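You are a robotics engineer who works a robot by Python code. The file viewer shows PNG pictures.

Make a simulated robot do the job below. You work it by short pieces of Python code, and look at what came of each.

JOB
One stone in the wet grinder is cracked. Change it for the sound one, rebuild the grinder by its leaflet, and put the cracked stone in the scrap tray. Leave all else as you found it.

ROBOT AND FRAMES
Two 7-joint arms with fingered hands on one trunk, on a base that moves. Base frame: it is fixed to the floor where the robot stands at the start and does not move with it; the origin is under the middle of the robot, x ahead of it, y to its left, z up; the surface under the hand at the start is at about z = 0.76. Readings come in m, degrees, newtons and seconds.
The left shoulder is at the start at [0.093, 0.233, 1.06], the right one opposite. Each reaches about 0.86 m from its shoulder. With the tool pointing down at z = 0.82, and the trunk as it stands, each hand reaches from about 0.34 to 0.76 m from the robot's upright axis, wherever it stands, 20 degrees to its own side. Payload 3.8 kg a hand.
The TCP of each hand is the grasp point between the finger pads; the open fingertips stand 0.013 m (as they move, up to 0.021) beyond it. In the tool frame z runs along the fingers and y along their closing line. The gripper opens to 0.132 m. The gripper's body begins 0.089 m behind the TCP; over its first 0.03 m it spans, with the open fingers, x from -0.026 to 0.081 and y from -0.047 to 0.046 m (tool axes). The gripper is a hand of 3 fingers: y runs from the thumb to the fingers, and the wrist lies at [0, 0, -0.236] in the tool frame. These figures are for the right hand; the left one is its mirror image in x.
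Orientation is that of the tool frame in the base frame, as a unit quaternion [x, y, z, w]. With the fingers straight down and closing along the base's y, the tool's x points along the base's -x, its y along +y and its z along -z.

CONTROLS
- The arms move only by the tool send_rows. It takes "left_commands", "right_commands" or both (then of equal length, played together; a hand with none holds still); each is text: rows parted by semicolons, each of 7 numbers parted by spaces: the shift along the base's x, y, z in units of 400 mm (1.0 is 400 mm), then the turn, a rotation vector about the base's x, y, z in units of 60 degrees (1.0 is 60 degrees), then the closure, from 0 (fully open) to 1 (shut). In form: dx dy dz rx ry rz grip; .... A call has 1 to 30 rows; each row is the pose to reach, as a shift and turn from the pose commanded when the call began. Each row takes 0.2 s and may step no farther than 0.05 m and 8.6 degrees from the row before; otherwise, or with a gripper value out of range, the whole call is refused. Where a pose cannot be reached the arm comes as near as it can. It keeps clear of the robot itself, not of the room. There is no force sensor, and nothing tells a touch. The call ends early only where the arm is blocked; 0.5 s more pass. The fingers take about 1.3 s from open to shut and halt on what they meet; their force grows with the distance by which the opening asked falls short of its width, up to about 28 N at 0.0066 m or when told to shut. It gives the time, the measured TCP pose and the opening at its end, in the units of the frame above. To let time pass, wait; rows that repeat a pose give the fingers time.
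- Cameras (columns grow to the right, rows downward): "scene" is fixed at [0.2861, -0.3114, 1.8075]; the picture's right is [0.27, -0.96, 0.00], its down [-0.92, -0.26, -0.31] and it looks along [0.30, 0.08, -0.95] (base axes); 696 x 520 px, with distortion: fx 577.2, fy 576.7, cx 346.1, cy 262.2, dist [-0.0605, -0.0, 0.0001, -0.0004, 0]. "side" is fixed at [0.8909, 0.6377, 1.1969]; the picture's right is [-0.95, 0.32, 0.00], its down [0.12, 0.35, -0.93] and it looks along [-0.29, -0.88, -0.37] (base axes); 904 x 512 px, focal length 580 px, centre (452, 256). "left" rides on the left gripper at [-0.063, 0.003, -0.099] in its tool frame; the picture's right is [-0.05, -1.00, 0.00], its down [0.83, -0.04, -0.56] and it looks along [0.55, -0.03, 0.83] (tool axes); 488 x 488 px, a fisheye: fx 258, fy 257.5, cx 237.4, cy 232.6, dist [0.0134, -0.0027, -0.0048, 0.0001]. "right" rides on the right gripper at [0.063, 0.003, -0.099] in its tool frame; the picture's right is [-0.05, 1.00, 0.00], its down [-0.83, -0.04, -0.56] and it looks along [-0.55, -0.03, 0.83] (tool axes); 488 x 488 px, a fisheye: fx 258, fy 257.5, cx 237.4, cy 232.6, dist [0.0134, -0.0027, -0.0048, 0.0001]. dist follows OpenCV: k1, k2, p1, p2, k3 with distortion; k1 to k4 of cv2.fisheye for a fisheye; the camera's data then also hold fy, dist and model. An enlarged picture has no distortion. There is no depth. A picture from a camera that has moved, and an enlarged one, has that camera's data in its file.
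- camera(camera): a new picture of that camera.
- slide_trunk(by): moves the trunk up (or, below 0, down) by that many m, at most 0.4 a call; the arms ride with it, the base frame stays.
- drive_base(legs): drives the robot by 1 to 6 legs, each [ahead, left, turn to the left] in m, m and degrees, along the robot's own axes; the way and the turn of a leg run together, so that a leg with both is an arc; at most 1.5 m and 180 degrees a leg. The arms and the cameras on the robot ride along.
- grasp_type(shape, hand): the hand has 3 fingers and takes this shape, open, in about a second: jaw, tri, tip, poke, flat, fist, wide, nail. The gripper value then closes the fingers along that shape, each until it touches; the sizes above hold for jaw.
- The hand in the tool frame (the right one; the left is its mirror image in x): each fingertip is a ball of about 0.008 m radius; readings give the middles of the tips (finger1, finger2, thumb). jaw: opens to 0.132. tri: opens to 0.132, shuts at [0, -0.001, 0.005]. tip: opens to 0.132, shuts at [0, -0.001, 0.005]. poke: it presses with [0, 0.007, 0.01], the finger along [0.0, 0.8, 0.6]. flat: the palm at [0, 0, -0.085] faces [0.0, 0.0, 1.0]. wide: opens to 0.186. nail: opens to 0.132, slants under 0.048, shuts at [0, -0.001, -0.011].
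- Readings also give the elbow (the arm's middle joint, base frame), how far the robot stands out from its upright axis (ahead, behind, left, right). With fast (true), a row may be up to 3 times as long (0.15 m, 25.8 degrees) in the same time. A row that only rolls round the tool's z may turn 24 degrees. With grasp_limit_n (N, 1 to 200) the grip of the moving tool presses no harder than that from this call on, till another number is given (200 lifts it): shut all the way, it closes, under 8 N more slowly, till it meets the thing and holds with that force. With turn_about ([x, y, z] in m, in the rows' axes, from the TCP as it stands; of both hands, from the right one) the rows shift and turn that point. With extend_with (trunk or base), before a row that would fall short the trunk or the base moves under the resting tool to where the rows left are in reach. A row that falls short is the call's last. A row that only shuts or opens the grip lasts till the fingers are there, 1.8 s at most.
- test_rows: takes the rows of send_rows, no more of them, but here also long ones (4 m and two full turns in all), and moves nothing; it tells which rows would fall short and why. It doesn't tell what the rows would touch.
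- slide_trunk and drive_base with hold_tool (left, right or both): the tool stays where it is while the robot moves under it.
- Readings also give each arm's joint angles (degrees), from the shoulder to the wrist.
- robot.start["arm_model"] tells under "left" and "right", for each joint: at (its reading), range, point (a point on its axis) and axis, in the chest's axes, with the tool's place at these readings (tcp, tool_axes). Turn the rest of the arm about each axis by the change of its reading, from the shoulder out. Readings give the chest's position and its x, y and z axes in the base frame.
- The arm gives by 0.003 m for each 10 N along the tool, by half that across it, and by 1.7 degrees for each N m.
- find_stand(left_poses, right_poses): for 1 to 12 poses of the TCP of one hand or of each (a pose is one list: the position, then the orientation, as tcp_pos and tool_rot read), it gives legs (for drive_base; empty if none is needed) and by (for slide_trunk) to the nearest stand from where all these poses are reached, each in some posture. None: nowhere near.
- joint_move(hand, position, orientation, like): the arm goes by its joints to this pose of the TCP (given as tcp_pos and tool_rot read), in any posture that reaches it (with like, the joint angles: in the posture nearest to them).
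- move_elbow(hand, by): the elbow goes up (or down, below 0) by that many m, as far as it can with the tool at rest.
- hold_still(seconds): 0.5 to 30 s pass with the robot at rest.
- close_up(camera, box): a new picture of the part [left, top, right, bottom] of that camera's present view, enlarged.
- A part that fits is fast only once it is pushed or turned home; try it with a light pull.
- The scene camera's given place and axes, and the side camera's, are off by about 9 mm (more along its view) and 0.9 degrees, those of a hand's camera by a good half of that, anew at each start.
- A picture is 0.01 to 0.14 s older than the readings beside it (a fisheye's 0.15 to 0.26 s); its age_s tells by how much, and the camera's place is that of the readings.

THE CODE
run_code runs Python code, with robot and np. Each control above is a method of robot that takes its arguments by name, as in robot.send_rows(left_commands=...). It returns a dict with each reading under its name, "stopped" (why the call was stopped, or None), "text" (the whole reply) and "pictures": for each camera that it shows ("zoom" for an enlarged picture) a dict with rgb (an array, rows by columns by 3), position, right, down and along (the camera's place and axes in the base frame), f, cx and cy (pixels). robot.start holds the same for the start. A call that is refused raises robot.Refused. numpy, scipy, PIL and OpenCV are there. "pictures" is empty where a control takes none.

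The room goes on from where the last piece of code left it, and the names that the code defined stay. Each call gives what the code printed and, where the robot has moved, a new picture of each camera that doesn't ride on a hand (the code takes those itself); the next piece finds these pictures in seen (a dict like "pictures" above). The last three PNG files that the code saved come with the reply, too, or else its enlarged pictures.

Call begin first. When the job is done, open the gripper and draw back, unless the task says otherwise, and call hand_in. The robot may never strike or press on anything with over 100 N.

Request:
begin()

```text
The code runs in /workdir/runs/start0.
time: 0.0
left_tcp_pos: [0.4657, 0.0523, 1.06]
left_tool_rot: [-0.001, 1.0, 0.0, 0.001]
left_gripper_width: 0.1316
left_shape: jaw
left_fingertips: [[-0.012, 0.0745, 0.0045], [0.0118, 0.0737, 0.0052], [0.0001, -0.075, 0.0044]]
left_joint angles: [131.4, 48.3, -57.1, 91.3, -70.6, 113.8, -10.5]
left_elbow: [0.3899, 0.3118, 1.1655]
right_tcp_pos: [0.4344, -0.4263, 1.0885]
right_tool_rot: [0.0, 1.0, 0.0, 0.0]
right_gripper_width: 0.1316
right_shape: jaw
right_fingertips: [[0.0119, 0.0738, 0.0048], [-0.0124, 0.0748, 0.0046], [-0.0001, -0.0747, 0.0036]]
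right_joint angles: [8.4, 124.0, 44.0, 84.0, 120.2, -109.8, -69.6]
right_elbow: [0.1682, -0.4976, 1.2106]
trunk travel left (down, up): [-0.35, 0.132]
robot x, y, heading: [0.0016, -0.0025, 0.2]
stands out: [0.552, 0.28, 0.383, 0.572]
chest position: [0.0455, -0.0004, 1.0495]
chest axes: [[0.874, 0.0, -0.4859], [0.0, 1.0, 0.0], [0.4859, 0.0, 0.874]]
at 0 s; pictures: scene, side
```

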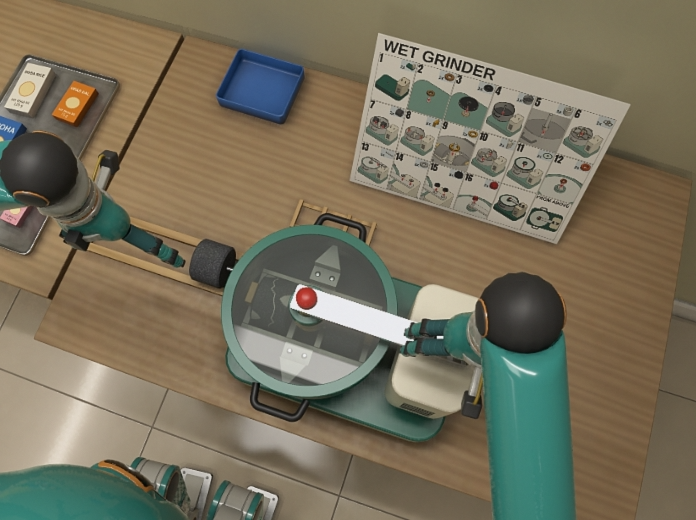

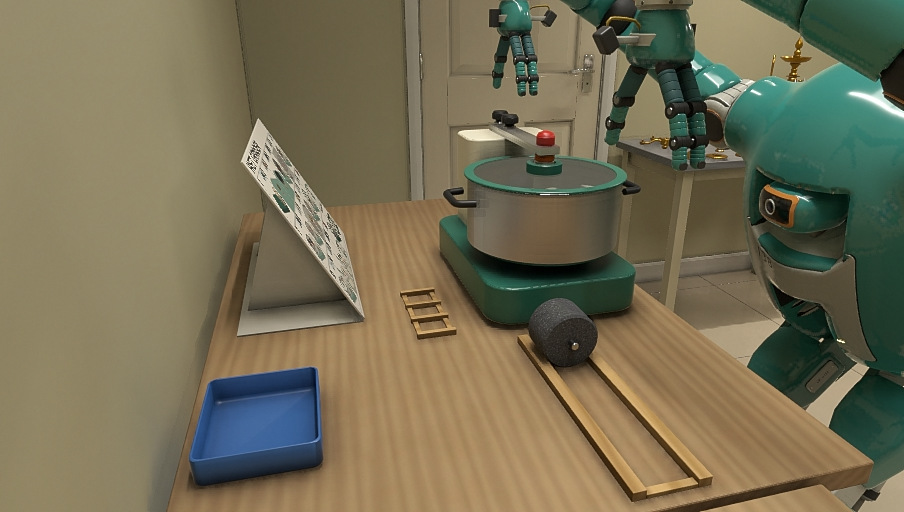

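```python
from PIL import Image
import cv2
def save(p,name):
    Image.fromarray(p['rgb'] if isinstance(p,dict) else p).save(name)
r=robot.close_up(camera='scene',box=[345,25,635,250]); save(r['pictures']['zoom'],'a.png'); print(r['text'])
print(robot.start.keys()); print(robot.start['arm_model'])
```

```text
2.23 times; it has an f, cx and cy of its own
dict_keys(['stopped', 'text', 'time', 'left_tcp_pos', 'left_tool_rot', 'left_gripper_width', 'left_shape', 'left_fingertips', 'left_joint angles', 'left_elbow', 'right_tcp_pos', 'right_tool_rot', 'right_gripper_width', 'right_shape', 'right_fingertips', 'right_joint angles', 'right_elbow', 'trunk travel left (down, up)', 'robot x, y, heading', 'stands out', 'chest position', 'chest axes', 'pictures', 'arm_model'])
{'left': {'at': [131.43, 48.29, -57.1, 91.32, -70.58, 113.78, -10.52], 'range': [[-66.0, 170.0], [-23.0, 147.0], [-147.0, 147.0], [2.0, 144.0], [-164.0, 164.0], [-115.0, 115.0], [-172.0, 172.0]], 'point': [[0.02, 0.1739, 0.0], [0.0353, 0.2329, 0.0324], [0.0974, 0.2644, 0.0995], [0.2413, 0.3116, 0.2694], [0.2556, 0.235, 0.3317], [0.2457, 0.053, 0.4196], [0.2724, 0.053, 0.3715]], 'axis': [[0.0, -0.9553, -0.2955], [-0.6617, -0.2216, 0.7163], [-0.642, -0.326, -0.6939], [0.766, -0.3131, -0.5615], [0.0489, 0.8993, -0.4346], [0.8592, 0.184, 0.4774], [-0.4858, 0.0006, 0.8741]], 'slides': [False, False, False, False, False, False, False], 'tcp': [0.3605, 0.0529, 0.213], 'tool_axes': [[-0.8741, -0.0014, -0.4858], [-0.001, 1.0, -0.0012], [0.4858, -0.0006, -0.8741]]}, 'right': {'at': [8.39, 124.0, 44.04, 83.99, 120.24, -109.75, -69.56], 'range': [[-66.0, 170.0], [-23.0, 147.0], [-147.0, 147.0], [2.0, 144.0], [-164.0, 164.0], [-115.0, 115.0], [-172.0, 172.0]], 'point': [[0.02, -0.1739, 0.0], [0.023, -0.2429, 0.0002], [0.0189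, -0.3231, 0.054], [0.0275, -0.4981, 0.1994], [0.0821, -0.4925, 0.2826], [0.2048, -0.426, 0.4292], [0.2316, -0.426, 0.3811]], 'axis': [[0.0, -0.9553, 0.2955], [-0.9893, -0.0431, -0.1394], [-0.0422, -0.8299, 0.5563], [-0.7881, 0.3699, 0.492], [0.6063, 0.3285, 0.7242], [0.3051, -0.9371, 0.1697], [0.4863, 0.0001, -0.8738]], 'slides': [False, False, False, False, False, False, False], 'tcp': [0.3198, -0.426, 0.2227], 'tool_axes': [[-0.8738, 0.0002, -0.4863], [0.0001, 1.0, 0.0002], [0.4863, 0.0001, -0.8738]]}}
at 0 s; pictures: a.png
```

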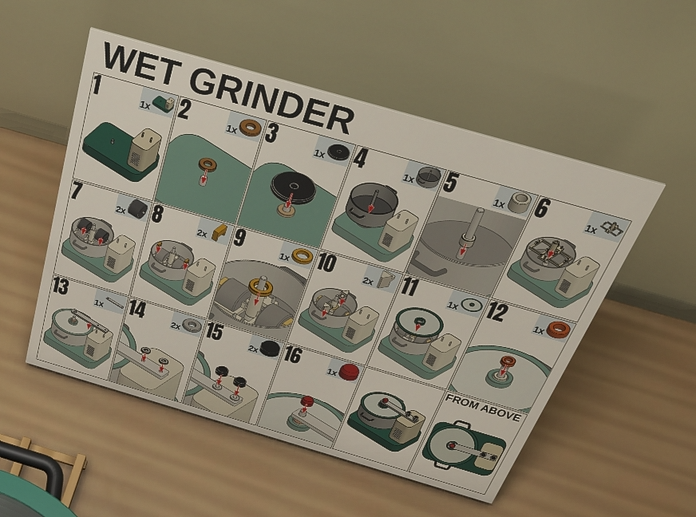

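```python
for n,b in zip('abc',[[362,50,478,137],[440,72,556,159],[515,95,631,182]]):
    r=robot.close_up(camera='scene',box=b); save(r['pictures']['zoom'],n+'.png'); print(r['text'])
```

```text
5.79 times; it has an f, cx and cy of its own
5.77 times; it has an f, cx and cy of its own
5.73 times; it has an f, cx and cy of its own
at 0 s; pictures: a.png, b.png, c.png
```

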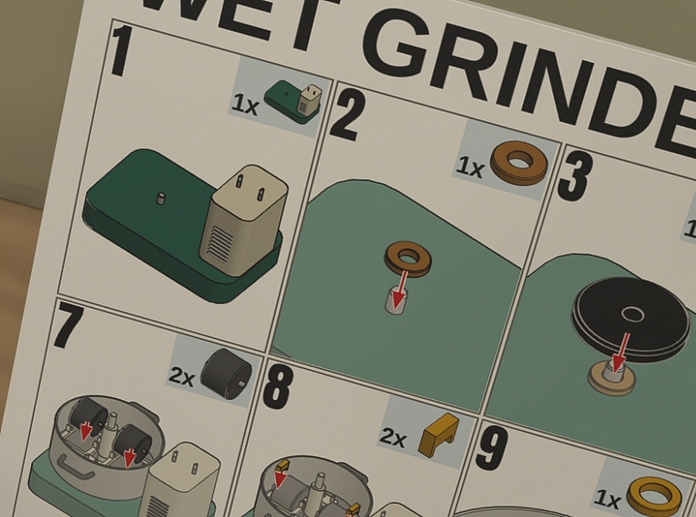

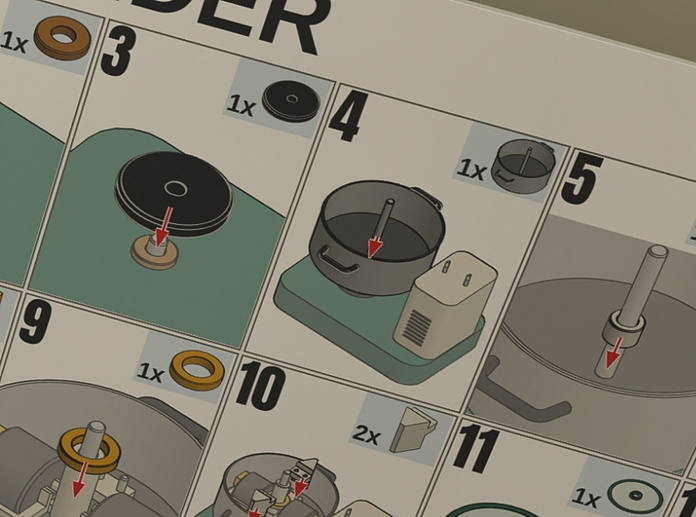

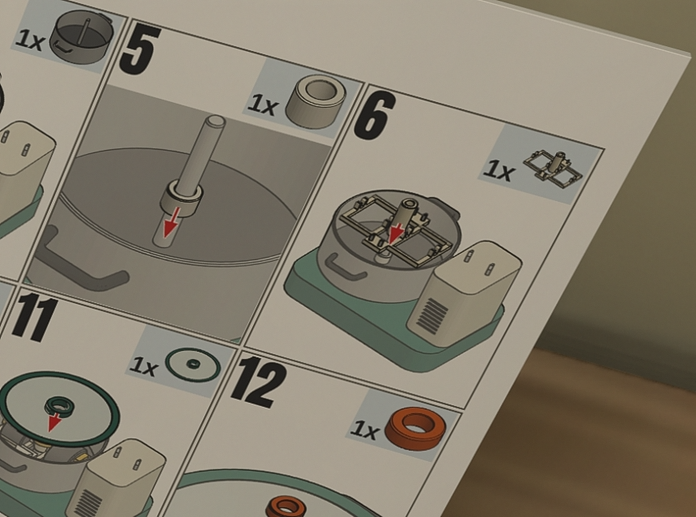

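```python
for n,b in zip('abc',[[350,100,466,195],[420,120,536,220],[490,140,606,245]]):
    r=robot.close_up(camera='scene',box=b); save(r['pictures']['zoom'],n+'.png'); print(r['text'])
```

```text
5.37 times; it has an f, cx and cy of its own
5.09 times; it has an f, cx and cy of its own
4.83 times; it has an f, cx and cy of its own
at 0 s; pictures: a.png, b.png, c.png
```

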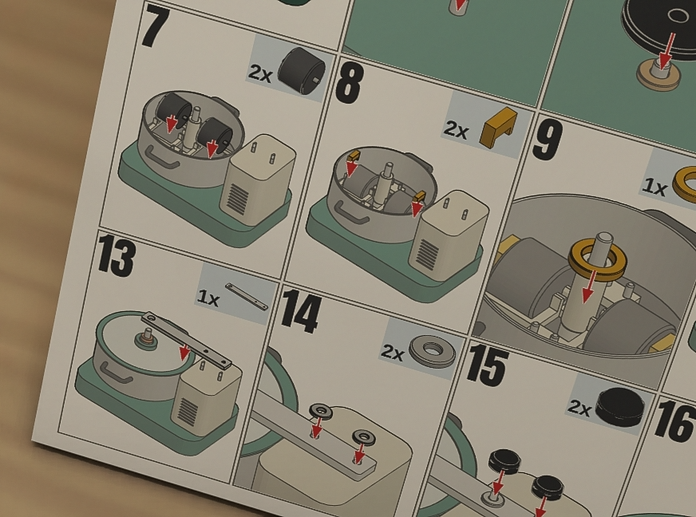

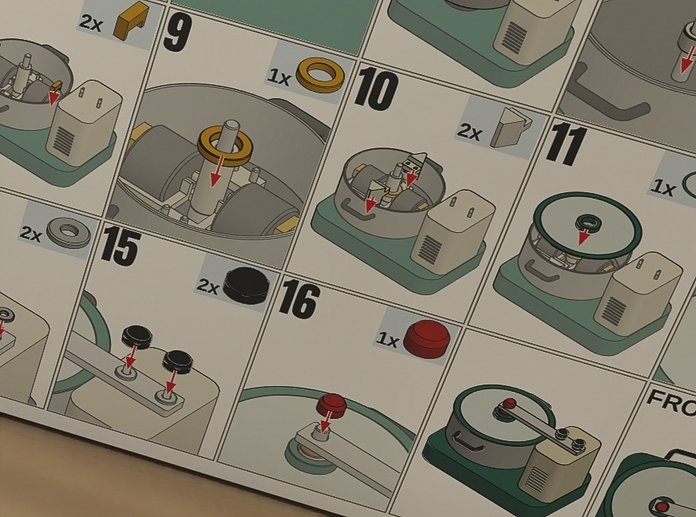

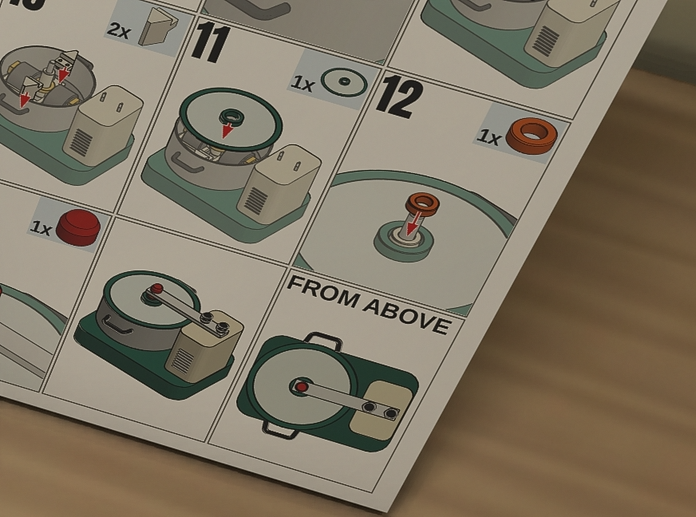

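```python
r=robot.close_up(camera='scene',box=[205,205,425,425]); save(r['pictures']['zoom'],'a.png'); print(r['text'])
r=robot.close_up(camera='side',box=[430,95,650,240]); save(r['pictures']['zoom'],'b.png'); print(r['text'])
r=robot.close_up(camera='side',box=[380,270,730,510]); save(r['pictures']['zoom'],'c.png'); print(r['text'])
```

```text
2.33 times; it has an f, cx and cy of its own
3.53 times; it has an f, cx and cy of its own
2.13 times; it has an f, cx and cy of its own
at 0 s; pictures: a.png, b.png, c.png
```

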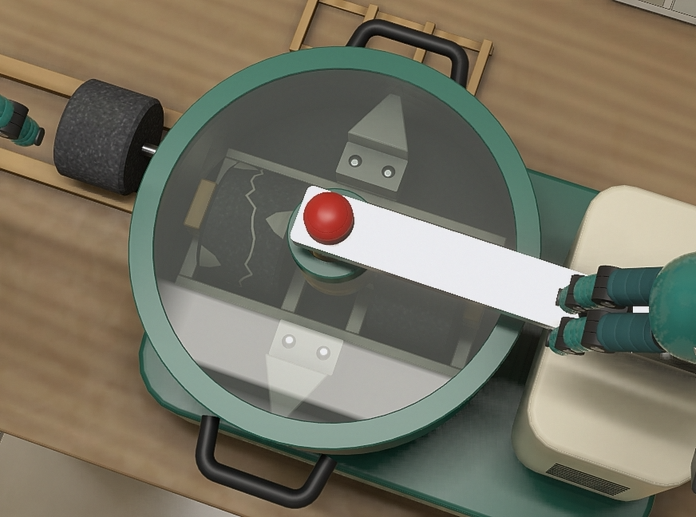

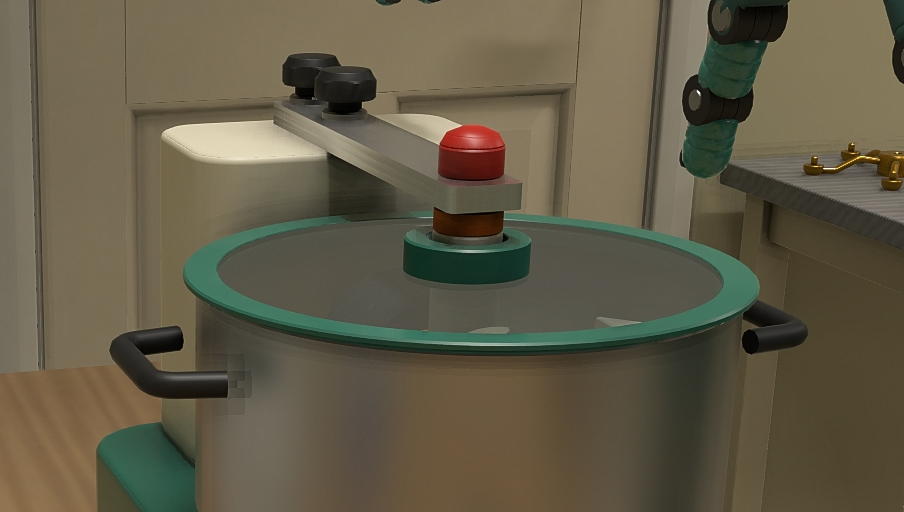

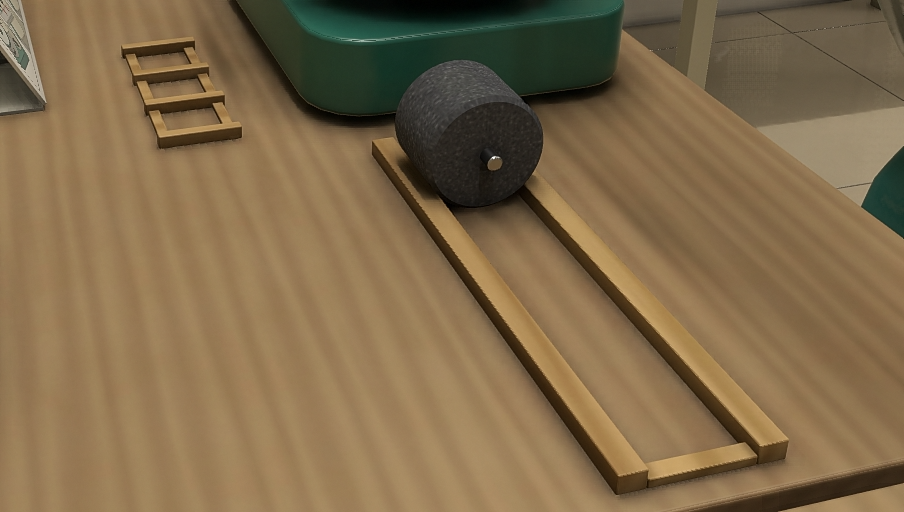

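```python
r=robot.camera(camera='left'); save(r['pictures']['left'],'a.png'); print(r['text']); print({k:v for k,v in r['pictures']['left'].items() if k!='rgb'})
r=robot.camera(camera='right'); save(r['pictures']['right'],'b.png'); print(r['text'])
r=robot.close_up(camera='side',box=[470,95,580,180]); save(r['pictures']['zoom'],'c.png'); print({k:v for k,v in r['pictures']['zoom'].items() if k!='rgb'})
print({k:v for k,v in robot.start['pictures']['scene'].items() if k!='rgb'})
```

```text
taken
{'position': array([0.5273, 0.0574, 1.158 ]), 'right': array([ 5.410e-02, -9.986e-01, -2.000e-04]), 'down': array([-0.8311, -0.0451,  0.5544]), 'along': array([-0.5536, -0.0298, -0.8322]), 'f': 258.0, 'cx': 237.4, 'cy': 232.6, 'fy': 257.5, 'dist': array([ 0.0134, -0.0027, -0.0048,  0.0001]), 'model': 'fisheye', 'age_s': 0.183}
taken
{'position': array([0.8909, 0.6377, 1.1969]), 'right': array([-0.9489,  0.3156,  0.    ]), 'down': array([ 0.1176,  0.3537, -0.9279]), 'along': array([-0.2928, -0.8805, -0.3728]), 'f': 3493.9, 'cx': 12.3, 'cy': 969.8, 'age_s': 0.073}
{'position': array([ 0.2861, -0.3114,  1.8075]), 'right': array([ 0.2682, -0.9634,  0.    ]), 'down': array([-0.9168, -0.2552, -0.3072]), 'along': array([ 0.296 ,  0.0824, -0.9516]), 'f': 577.2, 'cx': 346.1, 'cy': 262.2, 'fy': 576.7, 'dist': array([-0.0605, -0.    ,  0.0001, -0.0004,  0.    ]), 'model': 'radial', 'age_s': 0.086}
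at 0 s; pictures: a.png, b.png, c.png
```

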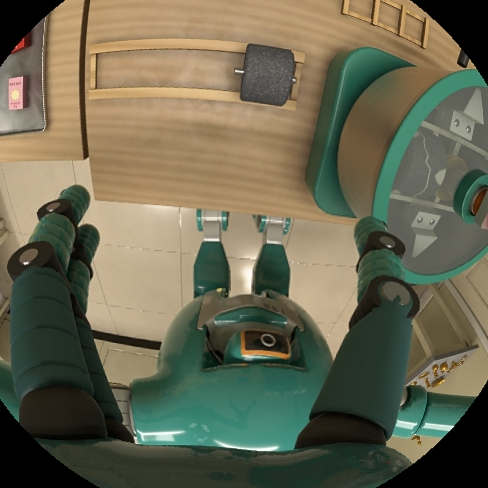

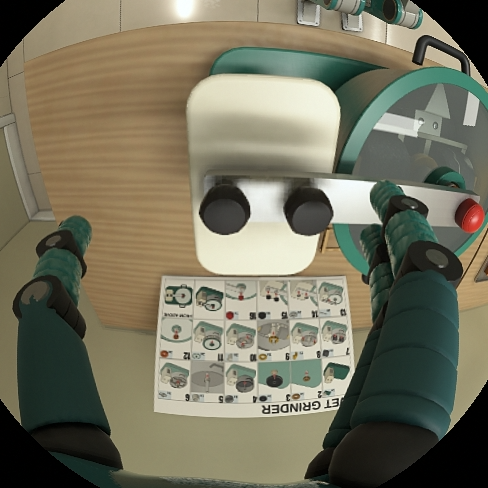

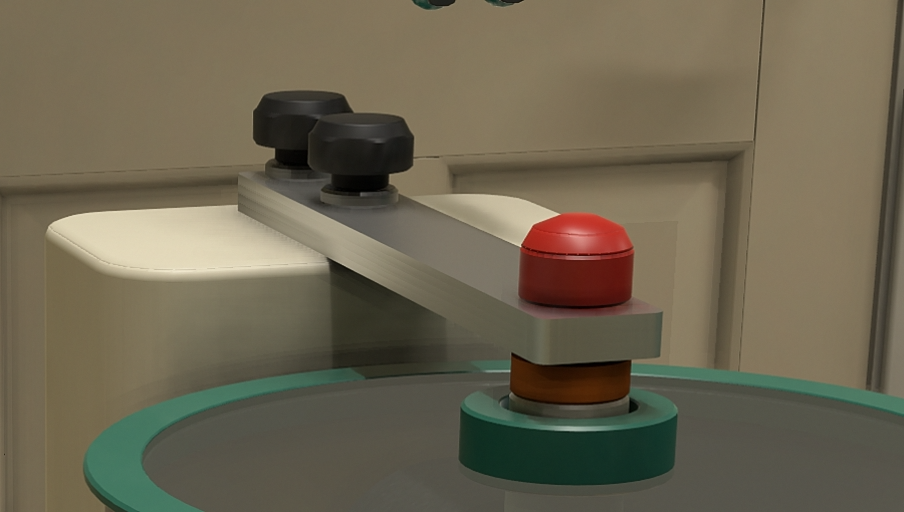

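```python
import time
from scipy.spatial.transform import Rotation as Rot
from scipy.optimize import least_squares
np.set_printoptions(precision=4,suppress=True,linewidth=150)
def unit(v): v=np.array(v,float); return v/np.linalg.norm(v)
def camR(p): return np.array([p['right'],p['down'],p['along']],float).T
def ray_cam(p,uv):
    f=p['f']; fy=p.get('fy',f); K=np.array([[f,0,p['cx']],[0,fy,p['cy']],[0,0,1.]])
    uv=np.array(uv,float).reshape(-1,1,2)
    m=p.get('model')
    if m=='fisheye':
        x=(uv[:,0,0]-p['cx'])/f; y=(uv[:,0,1]-p['cy'])/fy
        td=np.hypot(x,y); k=p['dist']; t=td.copy()
        for _ in range(20): t=td/(1+k[0]*t**2+k[1]*t**4+k[2]*t**6+k[3]*t**8)
        s=np.sin(t)/np.maximum(td,1e-9)
        d=np.stack([x*s,y*s,np.cos(t)],1)
    else:
        if m=='radial': n=cv2.undistortPoints(uv,K,np.array(p['dist'],float))[:,0]
        else: n=np.stack([(uv[:,0,0]-p['cx'])/f,(uv[:,0,1]-p['cy'])/fy],1)
        d=np.c_[n,np.ones(len(n))]
    return d/np.linalg.norm(d,axis=1,keepdims=True)
def ray(p,uv):
    d=ray_cam(p,uv)@camR(p).T
    d/=np.linalg.norm(d,axis=1,keepdims=True)
    return d[0] if np.ndim(uv)==1 else d
def proj(p,X):
    X=np.array(X,float); one=X.ndim==1
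    c=(X.reshape(-1,3)-p['position'])@camR(p)
    f=p['f']; fy=p.get('fy',f); m=p.get('model')
    if m=='fisheye':
        r=np.hypot(c[:,0],c[:,1]); t=np.arctan2(r,c[:,2]); k=p['dist']
        td=t*(1+k[0]*t**2+k[1]*t**4+k[2]*t**6+k[3]*t**8); n=c[:,:2]*(td/np.maximum(r,1e-9))[:,None]
    else:
        n=c[:,:2]/c[:,2:]
        if m=='radial':
            k=p['dist']; r2=(n**2).sum(1); x,y=n.T; s=1+k[0]*r2+k[1]*r2**2
            n=np.stack([x*s+2*k[2]*x*y+k[3]*(r2+2*x*x),y*s+k[2]*(r2+2*y*y)+2*k[3]*x*y],1)
    o=n*[f,fy]+[p['cx'],p['cy']]
    return o[0] if one else o
def onz(p,uv,z):
    d=ray(p,uv); o=np.array(p['position'])
    if d.ndim==1: return o+d*(z-o[2])/d[2]
    return o+d*((z-o[2])/d[:,2])[:,None]
def tri(obs):
    A=np.zeros((3,3)); b=np.zeros(3); L=[]
    for p,uv in obs:
        d=ray(p,uv); M=np.eye(3)-np.outer(d,d); A+=M; b+=M@p['position']; L.append((M,np.array(p['position'])))
    X=np.linalg.solve(A,b)
    return X,np.array([np.linalg.norm(M@(X-o)) for M,o in L])
S0=robot.start['pictures']['scene']; D0=robot.start['pictures']['side']
R0=robot.camera(camera='right')['pictures']['right']; L0=robot.camera(camera='left')['pictures']['left']
print('cap',tri([(S0,(306,298)),(D0,(546,135)),(R0,(470,215))]))
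print('k1',tri([(D0,(511,116)),(R0,(309,212))]))
print('k2',tri([(D0,(501,112)),(R0,(225,211))]))
print('stone',tri([(S0,(212,263)),(D0,(563,331)),(L0,(268,75))]))
for uv in [(35,340),(183,37),(688,172),(632,520),(241,50),(305,72),(285,123),(217,100),(351,181),(556,243),(300,201),(377,224)]:
    print(uv,onz(S0,uv,0.76))
```

```text
cap (array([ 0.4607, -0.204 ,  1.0299]), array([0.002 , 0.0079, 0.0061]))
k1 (array([ 0.4455, -0.3771,  1.0386]), array([0.0083, 0.0083]))
k2 (array([ 0.442 , -0.4315,  1.0394]), array([0.0081, 0.0081]))
stone (array([0.5315, 0.0171, 0.8026]), array([0.0047, 0.0075, 0.0067]))
(35, 340) [0.31   0.2962 0.76  ]
(183, 37) [1.0212 0.2687 0.76  ]
(688, 172) [ 0.9895 -0.8474  0.76  ]
(632, 520) [ 0.2965 -0.8161  0.76  ]
(241, 50) [1.0211 0.132  0.76  ]
(305, 72) [ 1.0028 -0.0202  0.76  ]
(285, 123) [ 0.8709 -0.0168  0.76  ]
(217, 100) [0.8864 0.1392 0.76  ]
(351, 181) [ 0.7792 -0.1843  0.76  ]
(556, 243) [ 0.7593 -0.6034  0.76  ]
(300, 201) [ 0.7101 -0.0988  0.76  ]
(377, 224) [ 0.7036 -0.2577  0.76  ]
at 0 s; pictures: none, as the robot has not moved
```

```python
ST={'r':robot.start}
CMD={}
def rd(h): 
    r=ST['r']; return np.array(r[h+'_tcp_pos'],float),Rot.from_quat(r[h+'_tool_rot'])
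def sync(h=None):
    for k in (['left','right'] if h is None else [h]):
        p,R=rd(k); CMD[k]=[p,R,CMD.get(k,[0,0,0.0])[2]]
sync()
DOWN=Rot.from_quat([0,1,0,0])
def ori(yaw=0,tx=0,ty=0):
    # yaw about base z after tilts about tool-down frame (base x, base y)
    return Rot.from_euler('z',yaw,degrees=True)*Rot.from_rotvec(np.radians([tx,ty,0]))*DOWN
def upd(r):
    if 'left_tcp_pos' in r: ST['r']=r
    return r
def mkrows(h,poses):
    p0,R0,_=CMD[h]; rows=[]
    for p,R,g in poses:
        rv=np.degrees((R*R0.inv()).as_rotvec())/60
        rows.append(' '.join('%.6f'%v for v in [*((p-p0)/0.4),*rv,g]))
    return '; '.join(rows)
def path(h,pos=None,R=None,g=None,step=0.03,astep=7,start=None,n=None):
    p0,R0,g0=start or CMD[h]
    pos=p0 if pos is None else np.array(pos,float); R=R0 if R is None else R; g=g0 if g is None else g
    rv=(R*R0.inv()).as_rotvec()
    n=n or max(1,int(np.ceil(np.linalg.norm(pos-p0)/step-1e-6)),int(np.ceil(np.degrees(np.linalg.norm(rv))/astep-1e-6)))
    return [(p0+(pos-p0)*i/n,Rot.from_rotvec(rv*i/n)*R0,g) for i in range(1,n+1)]
def play(h,poses,quiet=False,**kw):
    r=None
    i=0
    while i<len(poses):
        ch=poses[i:i+30]
        # keep the rotation of one call under 170 deg
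        for j,(p,R,g) in enumerate(ch):
            if np.degrees((R*CMD[h][1].inv()).magnitude())>170: ch=ch[:j]; break
        r=upd(robot.send_rows(**{h+'_commands':mkrows(h,ch)},**kw))
        CMD[h]=[ch[-1][0].copy(),ch[-1][1],ch[-1][2]]; i+=len(ch)
        p,R=rd(h); e=p-CMD[h][0]; ea=np.degrees((R*CMD[h][1].inv()).as_rotvec())
        if r['stopped'] or np.linalg.norm(e)>0.012 or np.linalg.norm(ea)>4:
            print('!!',h,'stopped:',r['stopped'],'err',e,ea); print(r['text'][:600]); sync(h)
            raise RuntimeError('move fell short')
    if not quiet: print(h,'t=%.1f'%r['time'],'pos',p,'err mm',np.round(e*1000,1),'deg',np.round(ea,1),'w',r[h+'_gripper_width'])
    return r
def go(h,pos=None,R=None,g=None,step=0.03,astep=7,quiet=False,**kw):
    return play(h,path(h,pos,R,g,step,astep),quiet,**kw)
def rel(h,d,**kw): return go(h,CMD[h][0]+np.array(d,float),**kw)
def test(h,pos=None,R=None):
    r=robot.test_rows(**{h+'_commands':mkrows(h,path(h,pos,R,None,0.05,8)[:30] if len(path(h,pos,R,None,0.05,8))<=30 else path(h,pos,R,n=30))}); return r['text']
def pic(c,name=None):
    p=robot.camera(camera=c)['pictures'][c]
    if c in('left','right'): p['tcp']=rd(c); p['hand']=c
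    p['cam']=c
    if name: save(p,name)
    return p
def zoom(c,box,name=None):
    p=robot.close_up(camera=c,box=[int(round(b)) for b in box])['pictures']['zoom']
    if c in('left','right'): p['tcp']=rd(c); p['hand']=c
    p['cam']=c
    if name: save(p,name)
    return p
for pos,R in [([0.46,-0.2,1.12],ori(0)),([0.46,-0.2,0.88],ori(0)),([0.46,-0.12,0.88],ori(90)),([0.46,-0.12,0.88],ori(-90)),([0.65,-0.2,0.8],ori(0)),([0.45,-0.62,0.8],ori(0))]:
    print(pos,test('right',pos,R))
for pos,R in [([0.46,-0.2,1.12],ori(0)),([0.46,-0.12,0.88],ori(-90)),([0.46,-0.12,0.88],ori(90)),([0.53,0.02,0.8],ori(90)),([0.53,0.02,0.8],ori(-90)),([0.9,0.06,0.82],ori(-90))]:
    print(pos,test('left',pos,R))
```

```text
[0.46, -0.2, 1.12] every row is in reach
right fingertips at the last pose, as now bent (base frame): [[0.448, -0.126, 1.115], [0.472, -0.126, 1.115], [0.46, -0.275, 1.116]]
[0.46, -0.2, 0.88] every row is in reach
right fingertips at the last pose, as now bent (base frame): [[0.448, -0.126, 0.875], [0.472, -0.126, 0.875], [0.46, -0.275, 0.876]]
[0.46, -0.12, 0.88] right hand would fall short: row 11, 12 (row 11: joint 2 at its end (1 is at the shoulder); short by 0.014 m and 3.0 degrees; another posture of the arm reaches the last pose; with extend_with the robot looks for a place from which the rows are in reach)
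right fingertips at the last pose, as now bent (base frame): [[0.386, -0.132, 0.875], [0.386, -0.108, 0.875], [0.535, -0.12, 0.876]]
[0.46, -0.12, 0.88] right hand would fall short: row 11, 12 (row 11: joint 2 at its end (1 is at the shoulder); short by 0.015 m and 3.0 degrees; another posture of the arm reaches the last pose; with extend_with the robot looks for a place from which the rows are in reach)
right fingertips at the last pose, as now bent (base frame): [[0.534, -0.108, 0.875], [0.534, -0.132, 0.875], [0.385, -0.12, 0.876]]
[0.65, -0.2, 0.8] right hand would fall short: row 6, 7, 8, 9 (row 6: joint 2 at its end (1 is at the shoulder); short by 0.008 m and 0.0 degrees; another posture of the arm reaches the last pose; with extend_with the robot looks for a place from which the rows are in reach)
right fingertips at the last pose, as now bent (base frame): [[0.638, -0.126, 0.795], [0.662, -0.126, 0.795], [0.65, -0.275, 0.796]]
[0.45, -0.62, 0.8] every row is in reach
right fingertips at the last pose, as now bent (base frame): [[0.438, -0.546, 0.795], [0.462, -0.546, 0.795], [0.45, -0.695, 0.796]]
[0.46, -0.2, 1.12] left hand would fall short: row 6 (row 6: joint 6 at its end (1 is at the shoulder); short by 0.021 m and 0.0 degrees; the last pose is in reach with the trunk moved by 0.05 m; with extend_with the robot looks for a place from which the rows are in reach)
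left fingertips at the last pose, as now bent (base frame): [[0.472, -0.125, 1.115], [0.448, -0.125, 1.115], [0.459, -0.274, 1.116]]
[0.46, -0.12, 0.88] every row is in reach
left fingertips at the last pose, as now bent (base frame): [[0.533, -0.131, 0.875], [0.534, -0.107, 0.875], [0.384, -0.119, 0.876]]
[0.46, -0.12, 0.88] every row is in reach
left fingertips at the last pose, as now bent (base frame): [[0.386, -0.107, 0.875], [0.385, -0.131, 0.875], [0.535, -0.119, 0.876]]
[0.53, 0.02, 0.8] every row is in reach
left fingertips at the last pose, as now bent (base frame): [[0.456, 0.033, 0.795], [0.455, 0.009, 0.795], [0.605, 0.021, 0.796]]
[0.53, 0.02, 0.8] every row is in reach
left fingertips at the last pose, as now bent (base frame): [[0.603, 0.009, 0.795], [0.604, 0.033, 0.795], [0.454, 0.021, 0.796]]
[0.9, 0.06, 0.82] left hand would fall short: row 6, 7, 8, 9, 10, 11, 12 (row 6: the arm is stretched; short by 0.005 m and 1.0 degrees; no clear posture reaches the last pose from here; it does with the base 0.3 m ahead and 0.0 to the left; with extend_with the robot looks for a place from which the rows are in reach)
left fingertips at the last pose, as now bent (base frame): [[0.973, 0.049, 0.815], [0.974, 0.073, 0.815], [0.824, 0.061, 0.816]]
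at 0 s; pictures: scene, side
```

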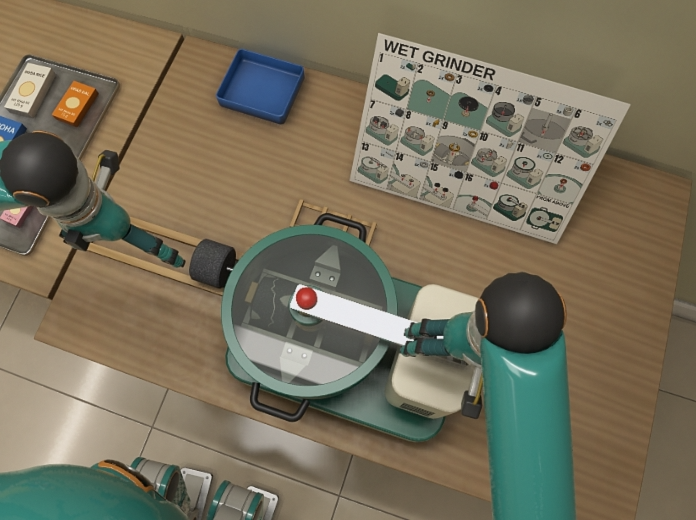

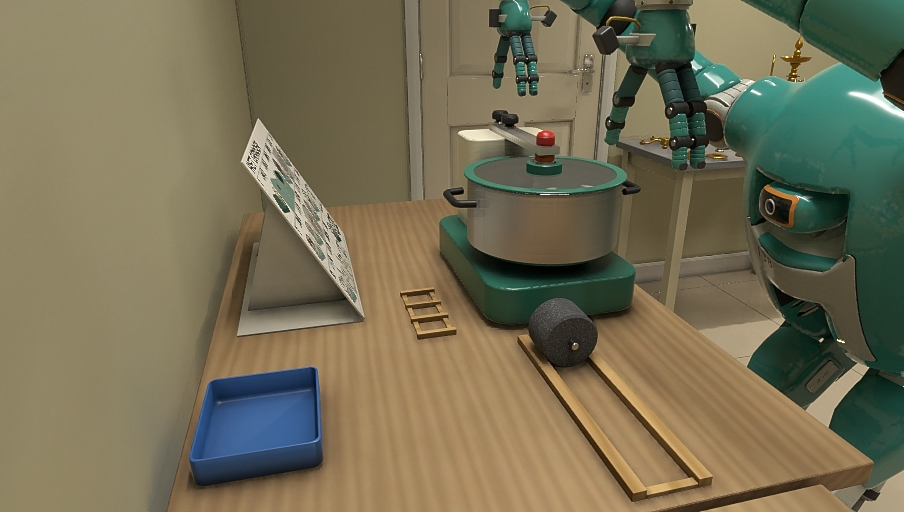

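```python
CAL=[]
CAL.append(pic('right')); CAL.append(pic('left'))
go('left',[0.47,0.16,1.06])
CAL.append(pic('left'))
ims=[]
for pos,R in [([0.46,-0.30,1.10],ori(0)),([0.46,-0.20,1.10],ori(0)),([0.54,-0.22,1.10],ori(20)),([0.56,-0.36,1.10],ori(-25)),([0.50,-0.48,1.10],ori(45)),([0.50,-0.32,1.12],ori(80))]:
    try:
        go('right',pos,R)
    except RuntimeError as e: print(e)
    p=pic('right'); CAL.append(p); ims.append(p['rgb'])
    print(ST['r']['right_joint angles'],ST['r']['chest position'],ST['r']['robot x, y, heading'])
save(np.vstack([np.hstack(ims[:3]),np.hstack(ims[3:6])]),'a.png')
```

```text
left t=1.3 pos [0.4693 0.1581 1.0603] err mm [-0.7 -1.9  0.3] deg [-0.1 -0.  -0. ] w 0.1316
right t=2.8 pos [ 0.4609 -0.2997  1.0994] err mm [ 0.9  0.3 -0.6] deg [-0.1  0.   0. ] w 0.1316
[2.5, 140.5, 47.3, 84.7, 133.0, -100.3, -58.5] [0.0456, -0.0003, 1.0491] [0.0016, -0.0025, 0.2]
right t=4.2 pos [ 0.4601 -0.1976  1.0999] err mm [ 0.1  2.4 -0.1] deg [-0.1  0.  -0.1] w 0.1316
[-16.8, 146.9, 77.3, 84.8, 128.1, -103.6, -40.9] [0.0455, -0.0005, 1.0499] [0.0016, -0.0025, 0.2]
!! right stopped: None err [-0.0712  0.0184 -0.0008] [  0.4732  -0.0334 -17.9375]
time: 4.9
left_tcp_pos: [0.4689, 0.1583, 1.0603]
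left_tool_rot: [-0.001, 1.0, 0.0, 0.001]
left_gripper_width: 0.1316
left_shape: jaw
left_fingertips: [[-0.012, 0.0745, 0.0045], [0.0118, 0.0737, 0.0052], [0.0001, -0.075, 0.0044]]
left_joint angles: [139.3, 68.7, -74.0, 98.7, -62.4, 105.7, -24.4]
left_elbow: [0.3242, 0.4034, 1.2025]
right_tcp_pos: [0.4688, -0.2016, 1.0992]
right_tool_rot: [-0.018, 1.0, 0.004, 0.001]
right_gripper_width: 0.1316
right_shape: jaw
right_fingertips: [[0.0119, 0.0738, 0.0048], [-0.0124, 0.0748, 0.0046], [-0.0001, -0.0747, 0.0036]]
right_joint angles: [-29.2, 146.6, 94
move fell short
[-29.2, 146.6, 94.1, 83.0, 120.5, -109.3, -40.5] [0.0458, 0.001, 1.0496] [0.0015, -0.0025, 0.2]
!! right stopped: None err [-0.0102  0.0139 -0.0004] [-0.2982 -0.286   2.6273]
time: 6.8
left_tcp_pos: [0.4688, 0.1584, 1.0599]
left_tool_rot: [-0.001, 1.0, 0.0, 0.001]
left_gripper_width: 0.1316
left_shape: jaw
left_fingertips: [[-0.012, 0.0745, 0.0045], [0.0118, 0.0737, 0.0052], [0.0001, -0.075, 0.0044]]
left_joint angles: [139.6, 68.8, -74.7, 98.7, -62.2, 105.3, -24.6]
left_elbow: [0.3283, 0.4068, 1.2056]
right_tcp_pos: [0.5498, -0.3461, 1.0996]
right_tool_rot: [0.194, 0.981, -0.002, 0.003]
right_gripper_width: 0.1316
right_shape: jaw
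right_fingertips: [[0.0119, 0.0738, 0.0048], [-0.0124, 0.0748, 0.0046], [-0.0001, -0.0747, 0.0036]]
right_joint angles: [-34.5, 146.4, 
move fell short
[-34.5, 146.4, 91.2, 54.3, 107.0, -114.2, -48.3] [0.0457, 0.0002, 1.0507] [0.0015, -0.0025, 0.2]
right t=9.2 pos [ 0.4989 -0.4794  1.0996] err mm [-1.1  0.6 -0.4] deg [0.2 0.2 0.3] w 0.1316
[-28.2, 132.6, 80.6, 53.5, 105.6, -116.0, -132.2] [0.047, -0.0002, 1.0497] [0.0016, -0.0025, 0.2]
right t=10.9 pos [ 0.4998 -0.3193  1.1192] err mm [-0.2  0.7 -0.8] deg [-0.1  0.2  0. ] w 0.1316
[-21.9, 141.2, 79.2, 68.8, 118.4, -112.8, -141.0] [0.047, -0.0002, 1.0499] [0.0016, -0.0025, 0.2]
at 11 s; pictures: scene, side, a.png
```

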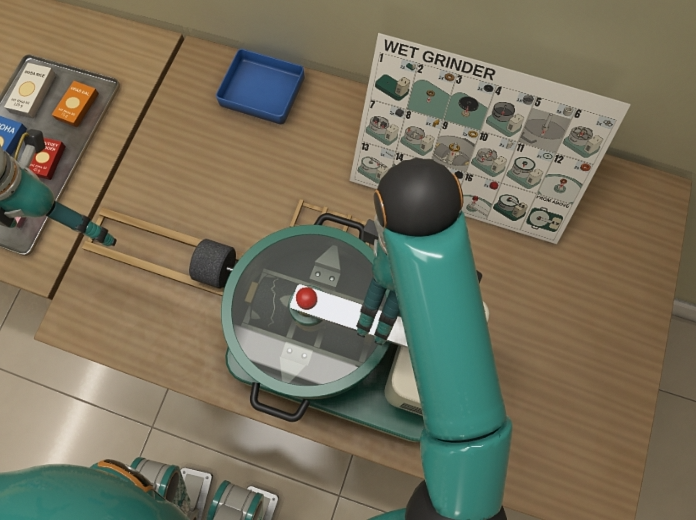

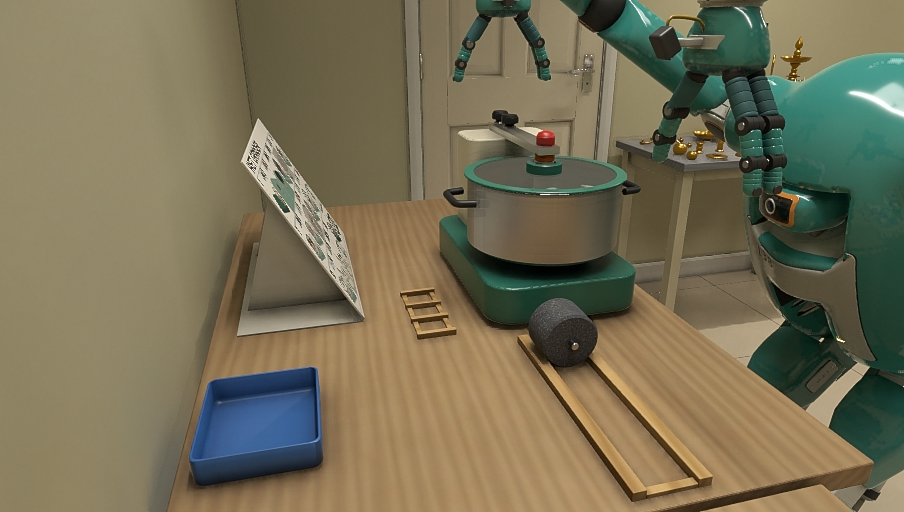

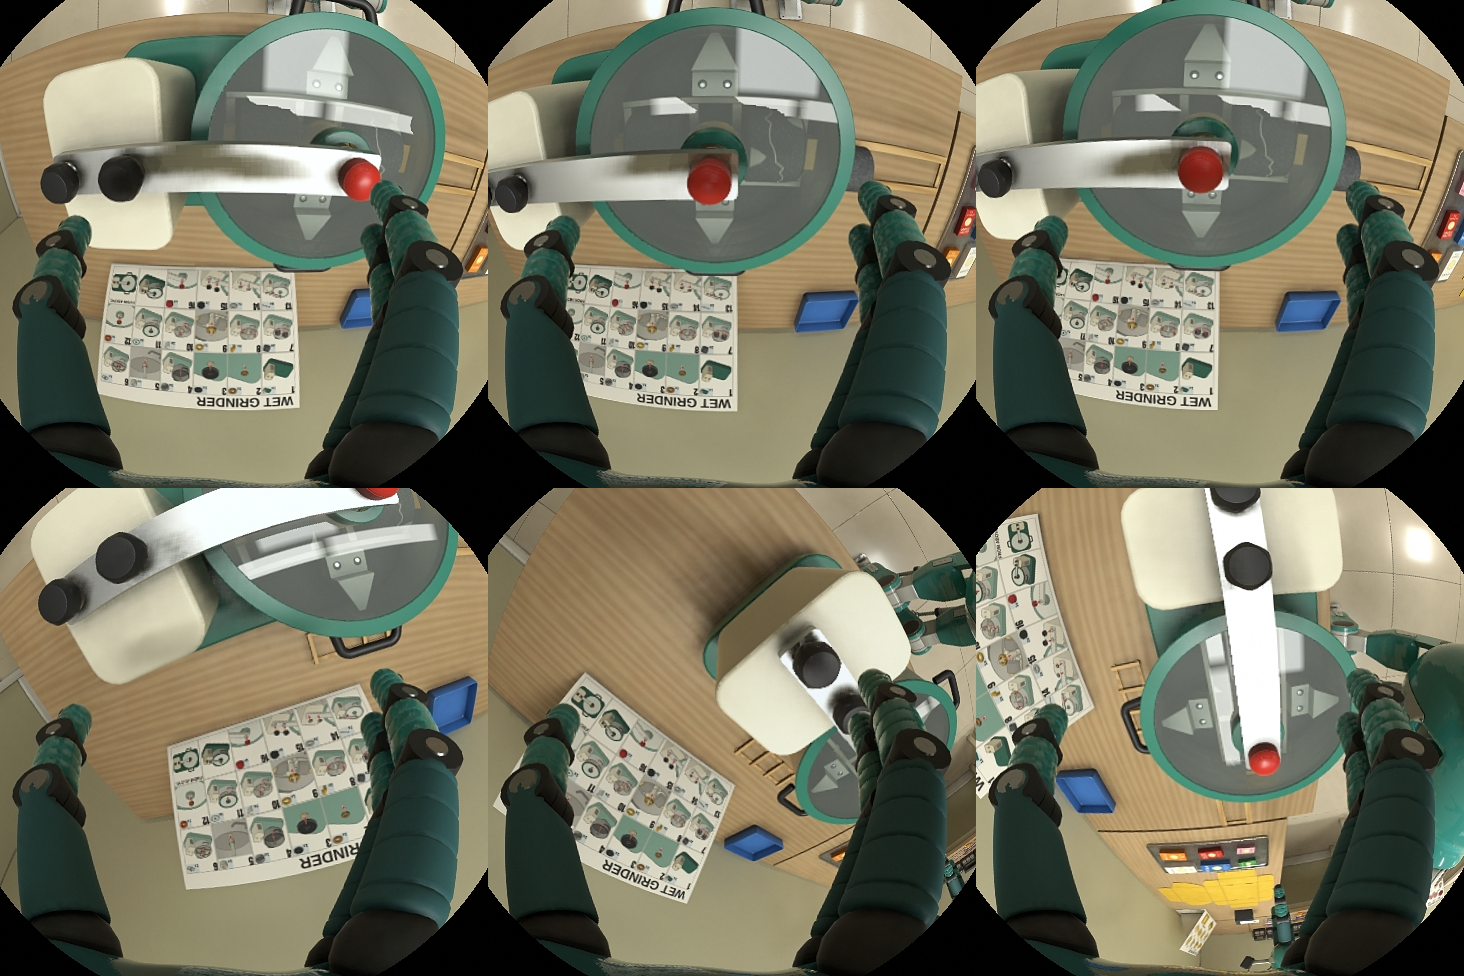

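```python
r=upd(robot.slide_trunk(by=0.12)); print(r['text']); sync()
AM=robot.start['arm_model']
def fk(h,q,full=False):
    m=AM[h]; R=np.eye(3); t=np.zeros(3); pts=[]
    for i in range(7):
        a=unit(m['axis'][i]); p=np.array(m['point'][i])
        pts.append(R@p+t)
        Ri=Rot.from_rotvec(a*np.radians(q[i]-m['at'][i])).as_matrix()
        t=t+R@(p-Ri@p); R=R@Ri
    P=R@np.array(m['tcp'])+t; T=R@np.array(m['tool_axes']).T
    C=np.array(ST['r']['chest axes']).T; c=np.array(ST['r']['chest position'])
    if full: return C@P+c,C@T,[C@x+c for x in pts]
    return C@P+c,C@T
for h in ('left','right'):
    print(fk(h,ST['r'][h+'_joint angles']))
def ik(h,pos,R,q0=None,n=25,seed=0):
    rg=np.array(AM[h]['range']); rs=np.random.RandomState(seed); out=[]
    mid=rg.mean(1); hw=(rg[:,1]-rg[:,0])/2
    def f(q):
        P,T=fk(h,q)
        mar=hw-np.abs(q-mid)
        return np.r_[(P-pos)*1000,np.degrees((Rot.from_matrix(T)*R.inv()).as_rotvec())*5,0.02*np.maximum(0,45-mar)]
    for k in range(n):
        s=np.clip(q0,rg[:,0]+1,rg[:,1]-1) if (q0 is not None and k==0) else mid+hw*rs.uniform(-.8,.8,7)
        o=least_squares(f,s,bounds=(rg[:,0],rg[:,1]),max_nfev=60)
        if np.abs(o.fun[:6]).max()<1:
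            q=o.x
            if not any(np.abs(q-u[1]).max()<25 for u in out): out.append(((hw-np.abs(q-mid)).min(),q,fk(h,q,True)[2][3]))
    return sorted(out,key=lambda u:-u[0])
for pos,R in [([0.46,-0.2,1.05],ori(0)),([0.46,-0.2,1.05],ori(90))]:
    for o in ik('right',np.array(pos),R,n=12): print(round(o[0]),o[1].round(),o[2])
    print()
```

```text
time: 12.9
left_tcp_pos: [0.4722, 0.1607, 1.1773]
left_tool_rot: [-0.001, 1.0, -0.002, -0.001]
left_gripper_width: 0.1316
left_shape: jaw
left_fingertips: [[-0.012, 0.0745, 0.0045], [0.0118, 0.0737, 0.0052], [0.0001, -0.075, 0.0044]]
left_joint angles: [107.5, 55.7, -57.7, 86.3, -74.4, 113.0, -30.3]
left_elbow: [0.3113, 0.3815, 1.2897]
right_tcp_pos: [0.4584, -0.3207, 1.3133]
right_tool_rot: [-0.639, 0.765, -0.052, 0.06]
right_gripper_width: 0.1316
right_shape: jaw
right_fingertips: [[0.0119, 0.0738, 0.0048], [-0.0124, 0.0748, 0.0046], [-0.0001, -0.0747, 0.0036]]
right_joint angles: [-35.9, 146.6, 80.6, 61.8, 118.0, -110.8, -145.4]
right_elbow: [0.1798, -0.4078, 1.3911]
trunk travel left (down, up): [-0.47, 0.012]
robot x, y, heading: [0.0018, -0.0025, 0.2]
stands out: [0.56, 0.28, 0.454, 0.481]
chest position: [-0.0044, 0.0002, 1.1749]
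chest axes: [[0.9837, 0.0, -0.18], [-0.0001, 1.0, -0.0001], [0.18, 0.0001, 0.9837]]
the right hand was carried 0.042 m aside
(array([0.4726, 0.1605, 1.1771]), array([[-1.0001, -0.0009, -0.0041],
       [-0.0008,  1.    , -0.0022],
       [ 0.0041, -0.0021, -1.    ]]))
(array([ 0.4575, -0.3196,  1.3138]), array([[-0.176 , -0.972 ,  0.1557],
       [-0.9841,  0.1778, -0.0024],
       [-0.0253, -0.1536, -0.9878]]))
39 [ 124.   67. -105.  103.  116.  -76.  -37.] [ 0.2615 -0.4163  1.3437]
30 [ 126.   67. -108.  103.  -63.   75.  142.] [ 0.2599 -0.4129  1.3501]
24 [103.  67. -76. 103. 105. -91. -32.] [ 0.2785 -0.4374  1.2731]
0 [ 138.  -23.  126.  103. -105.  -89. -138.] [0.2406 0.0033 1.2859]
0 [138. -23. 126. 103.  75.  89.  42.] [0.2406 0.0033 1.2859]

39 [ 124.   67. -105.  103.  -64.   76.   53.] [ 0.2615 -0.4162  1.3437]
37 [ 122.   68. -103.  103.  115.  -78. -127.] [ 0.263  -0.4192  1.3376]
24 [104.  68. -77. 103. -75.  91.  58.] [ 0.2779 -0.4371  1.2759]
0 [138. -23. 126. 103.  75.  89. -48.] [0.2407 0.0033 1.2858]
0 [ 138.  -23.  126.  103. -105.  -89.  132.] [0.2407 0.0033 1.2858]
at 13 s; pictures: scene, side
```

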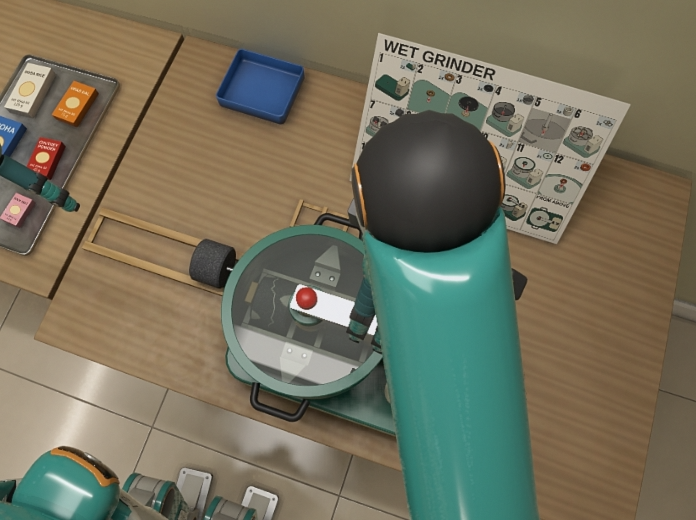

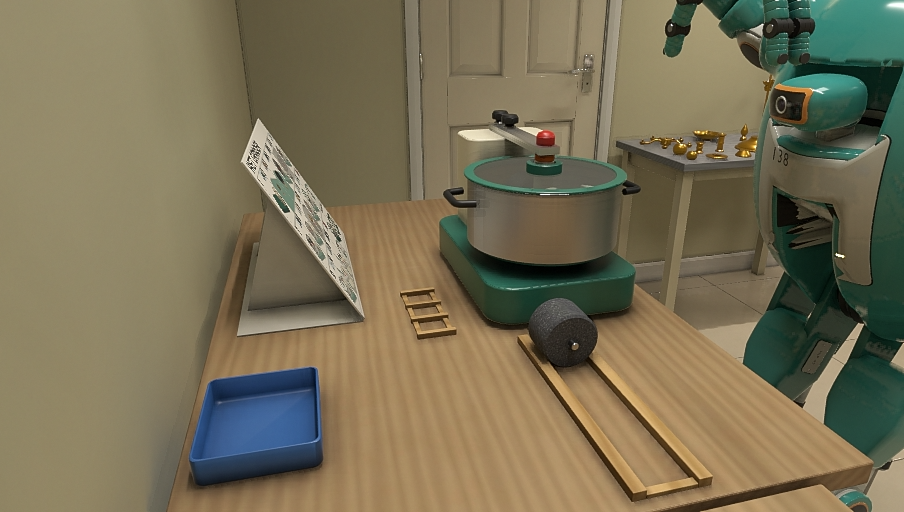

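```python
pos=np.array([0.42,-0.42,1.2]); R=ori(90)
sol=ik('right',pos,R,n=15)
for o in sol: print(round(o[0]),o[1].round(),o[2])
for P,RR in [([0.45,-0.62,0.775],ori(90)),([0.6,-0.6,0.775],ori(90)),([0.36,-0.56,0.775],ori(90)),([0.46,-0.12,0.89],ori(90)),([0.68,-0.2,0.78],ori(90)),([0.53,0.02,0.80],ori(90))]:
    print(P,[(round(o[0]),o[1].round()) for o in ik('right',np.array(P),RR,n=6)][:3])
```

```text
23 [144.  13. 115.  88.  51.  92. -65.] [ 0.2743 -0.1604  1.4081]
19 [ 140.   11.  109.   88. -124.  -96.  112.] [ 0.2891 -0.1556  1.3875]
12 [-22. 135.  42.  78. -51.  98.  13.] [ 0.1296 -0.462   1.3785]
9 [ 135.   92. -103.   88.  -65.  106.   22.] [ 0.147  -0.5006  1.3446]
7 [ -29.  132.   54.   78.  124. -101. -165.] [ 0.1348 -0.4725  1.3629]
[0.45, -0.62, 0.775] [(48, array([ 64.,  76., -86.,  50., -67.,  61., -18.])), (44, array([ 49.,  73., -54.,  49., -88.,  71., -15.])), (15, array([  47.,   36.,   48.,   49.,   -4., -100.,  136.]))]
[0.6, -0.6, 0.775] []
[0.36, -0.56, 0.775] [(50, array([ 67.,  94., -97.,  88., -76.,  47.,   4.])), (47, array([ 18.,  84., -28.,  87., -96.,  68.,   5.])), (2, array([  20.,   35.,   32.,   87.,   25., -113.,  156.]))]
[0.46, -0.12, 0.89] [(43, array([ 99.,  51., -94., 101., -85.,  70.,  69.])), (43, array([ 100.,   51.,  -94.,  101.,   95.,  -70., -111.]))]
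[0.68, -0.2, 0.78] []
[0.53, 0.02, 0.8] [(40, array([  93.,   17.,  -92.,   57.,   94.,  -70., -122.])), (36, array([  85.,   16.,  -75.,   56., -102.,   79.,   57.])), (0, array([ 65., -23.,  21.,  56., 156., 102.,  16.]))]
at 13 s; pictures: none, as the robot has not moved
```

```python
def jm(h,pos,R,like=None):
    kw={} if like is None else {'like':[float(x) for x in like]}
    r=upd(robot.joint_move(hand=h,position=[float(x) for x in pos],orientation=[float(x) for x in R.as_quat()],**kw)); sync(h)
    if not r['stopped'] and np.linalg.norm(rd(h)[0]-pos)<0.005: CMD[h][0]=np.array(pos,float); CMD[h][1]=R
    print(r['stopped'],r['time'],r[h+'_tcp_pos'],r[h+'_tool_rot'],r[h+'_joint angles'])
    return r
try:
    jm('right',np.array([0.42,-0.40,1.2]),ori(90),[135,88,-103,88,-65,106,25])
except robot.Refused as e: print(e)
```

```text
None 20.2 [0.4195, -0.4004, 1.2001] [-0.707, 0.707, 0.001, -0.001] [137.2, 89.6, -107.2, 88.8, -62.6, 103.2, 23.9]
at 20 s; pictures: scene, side
```

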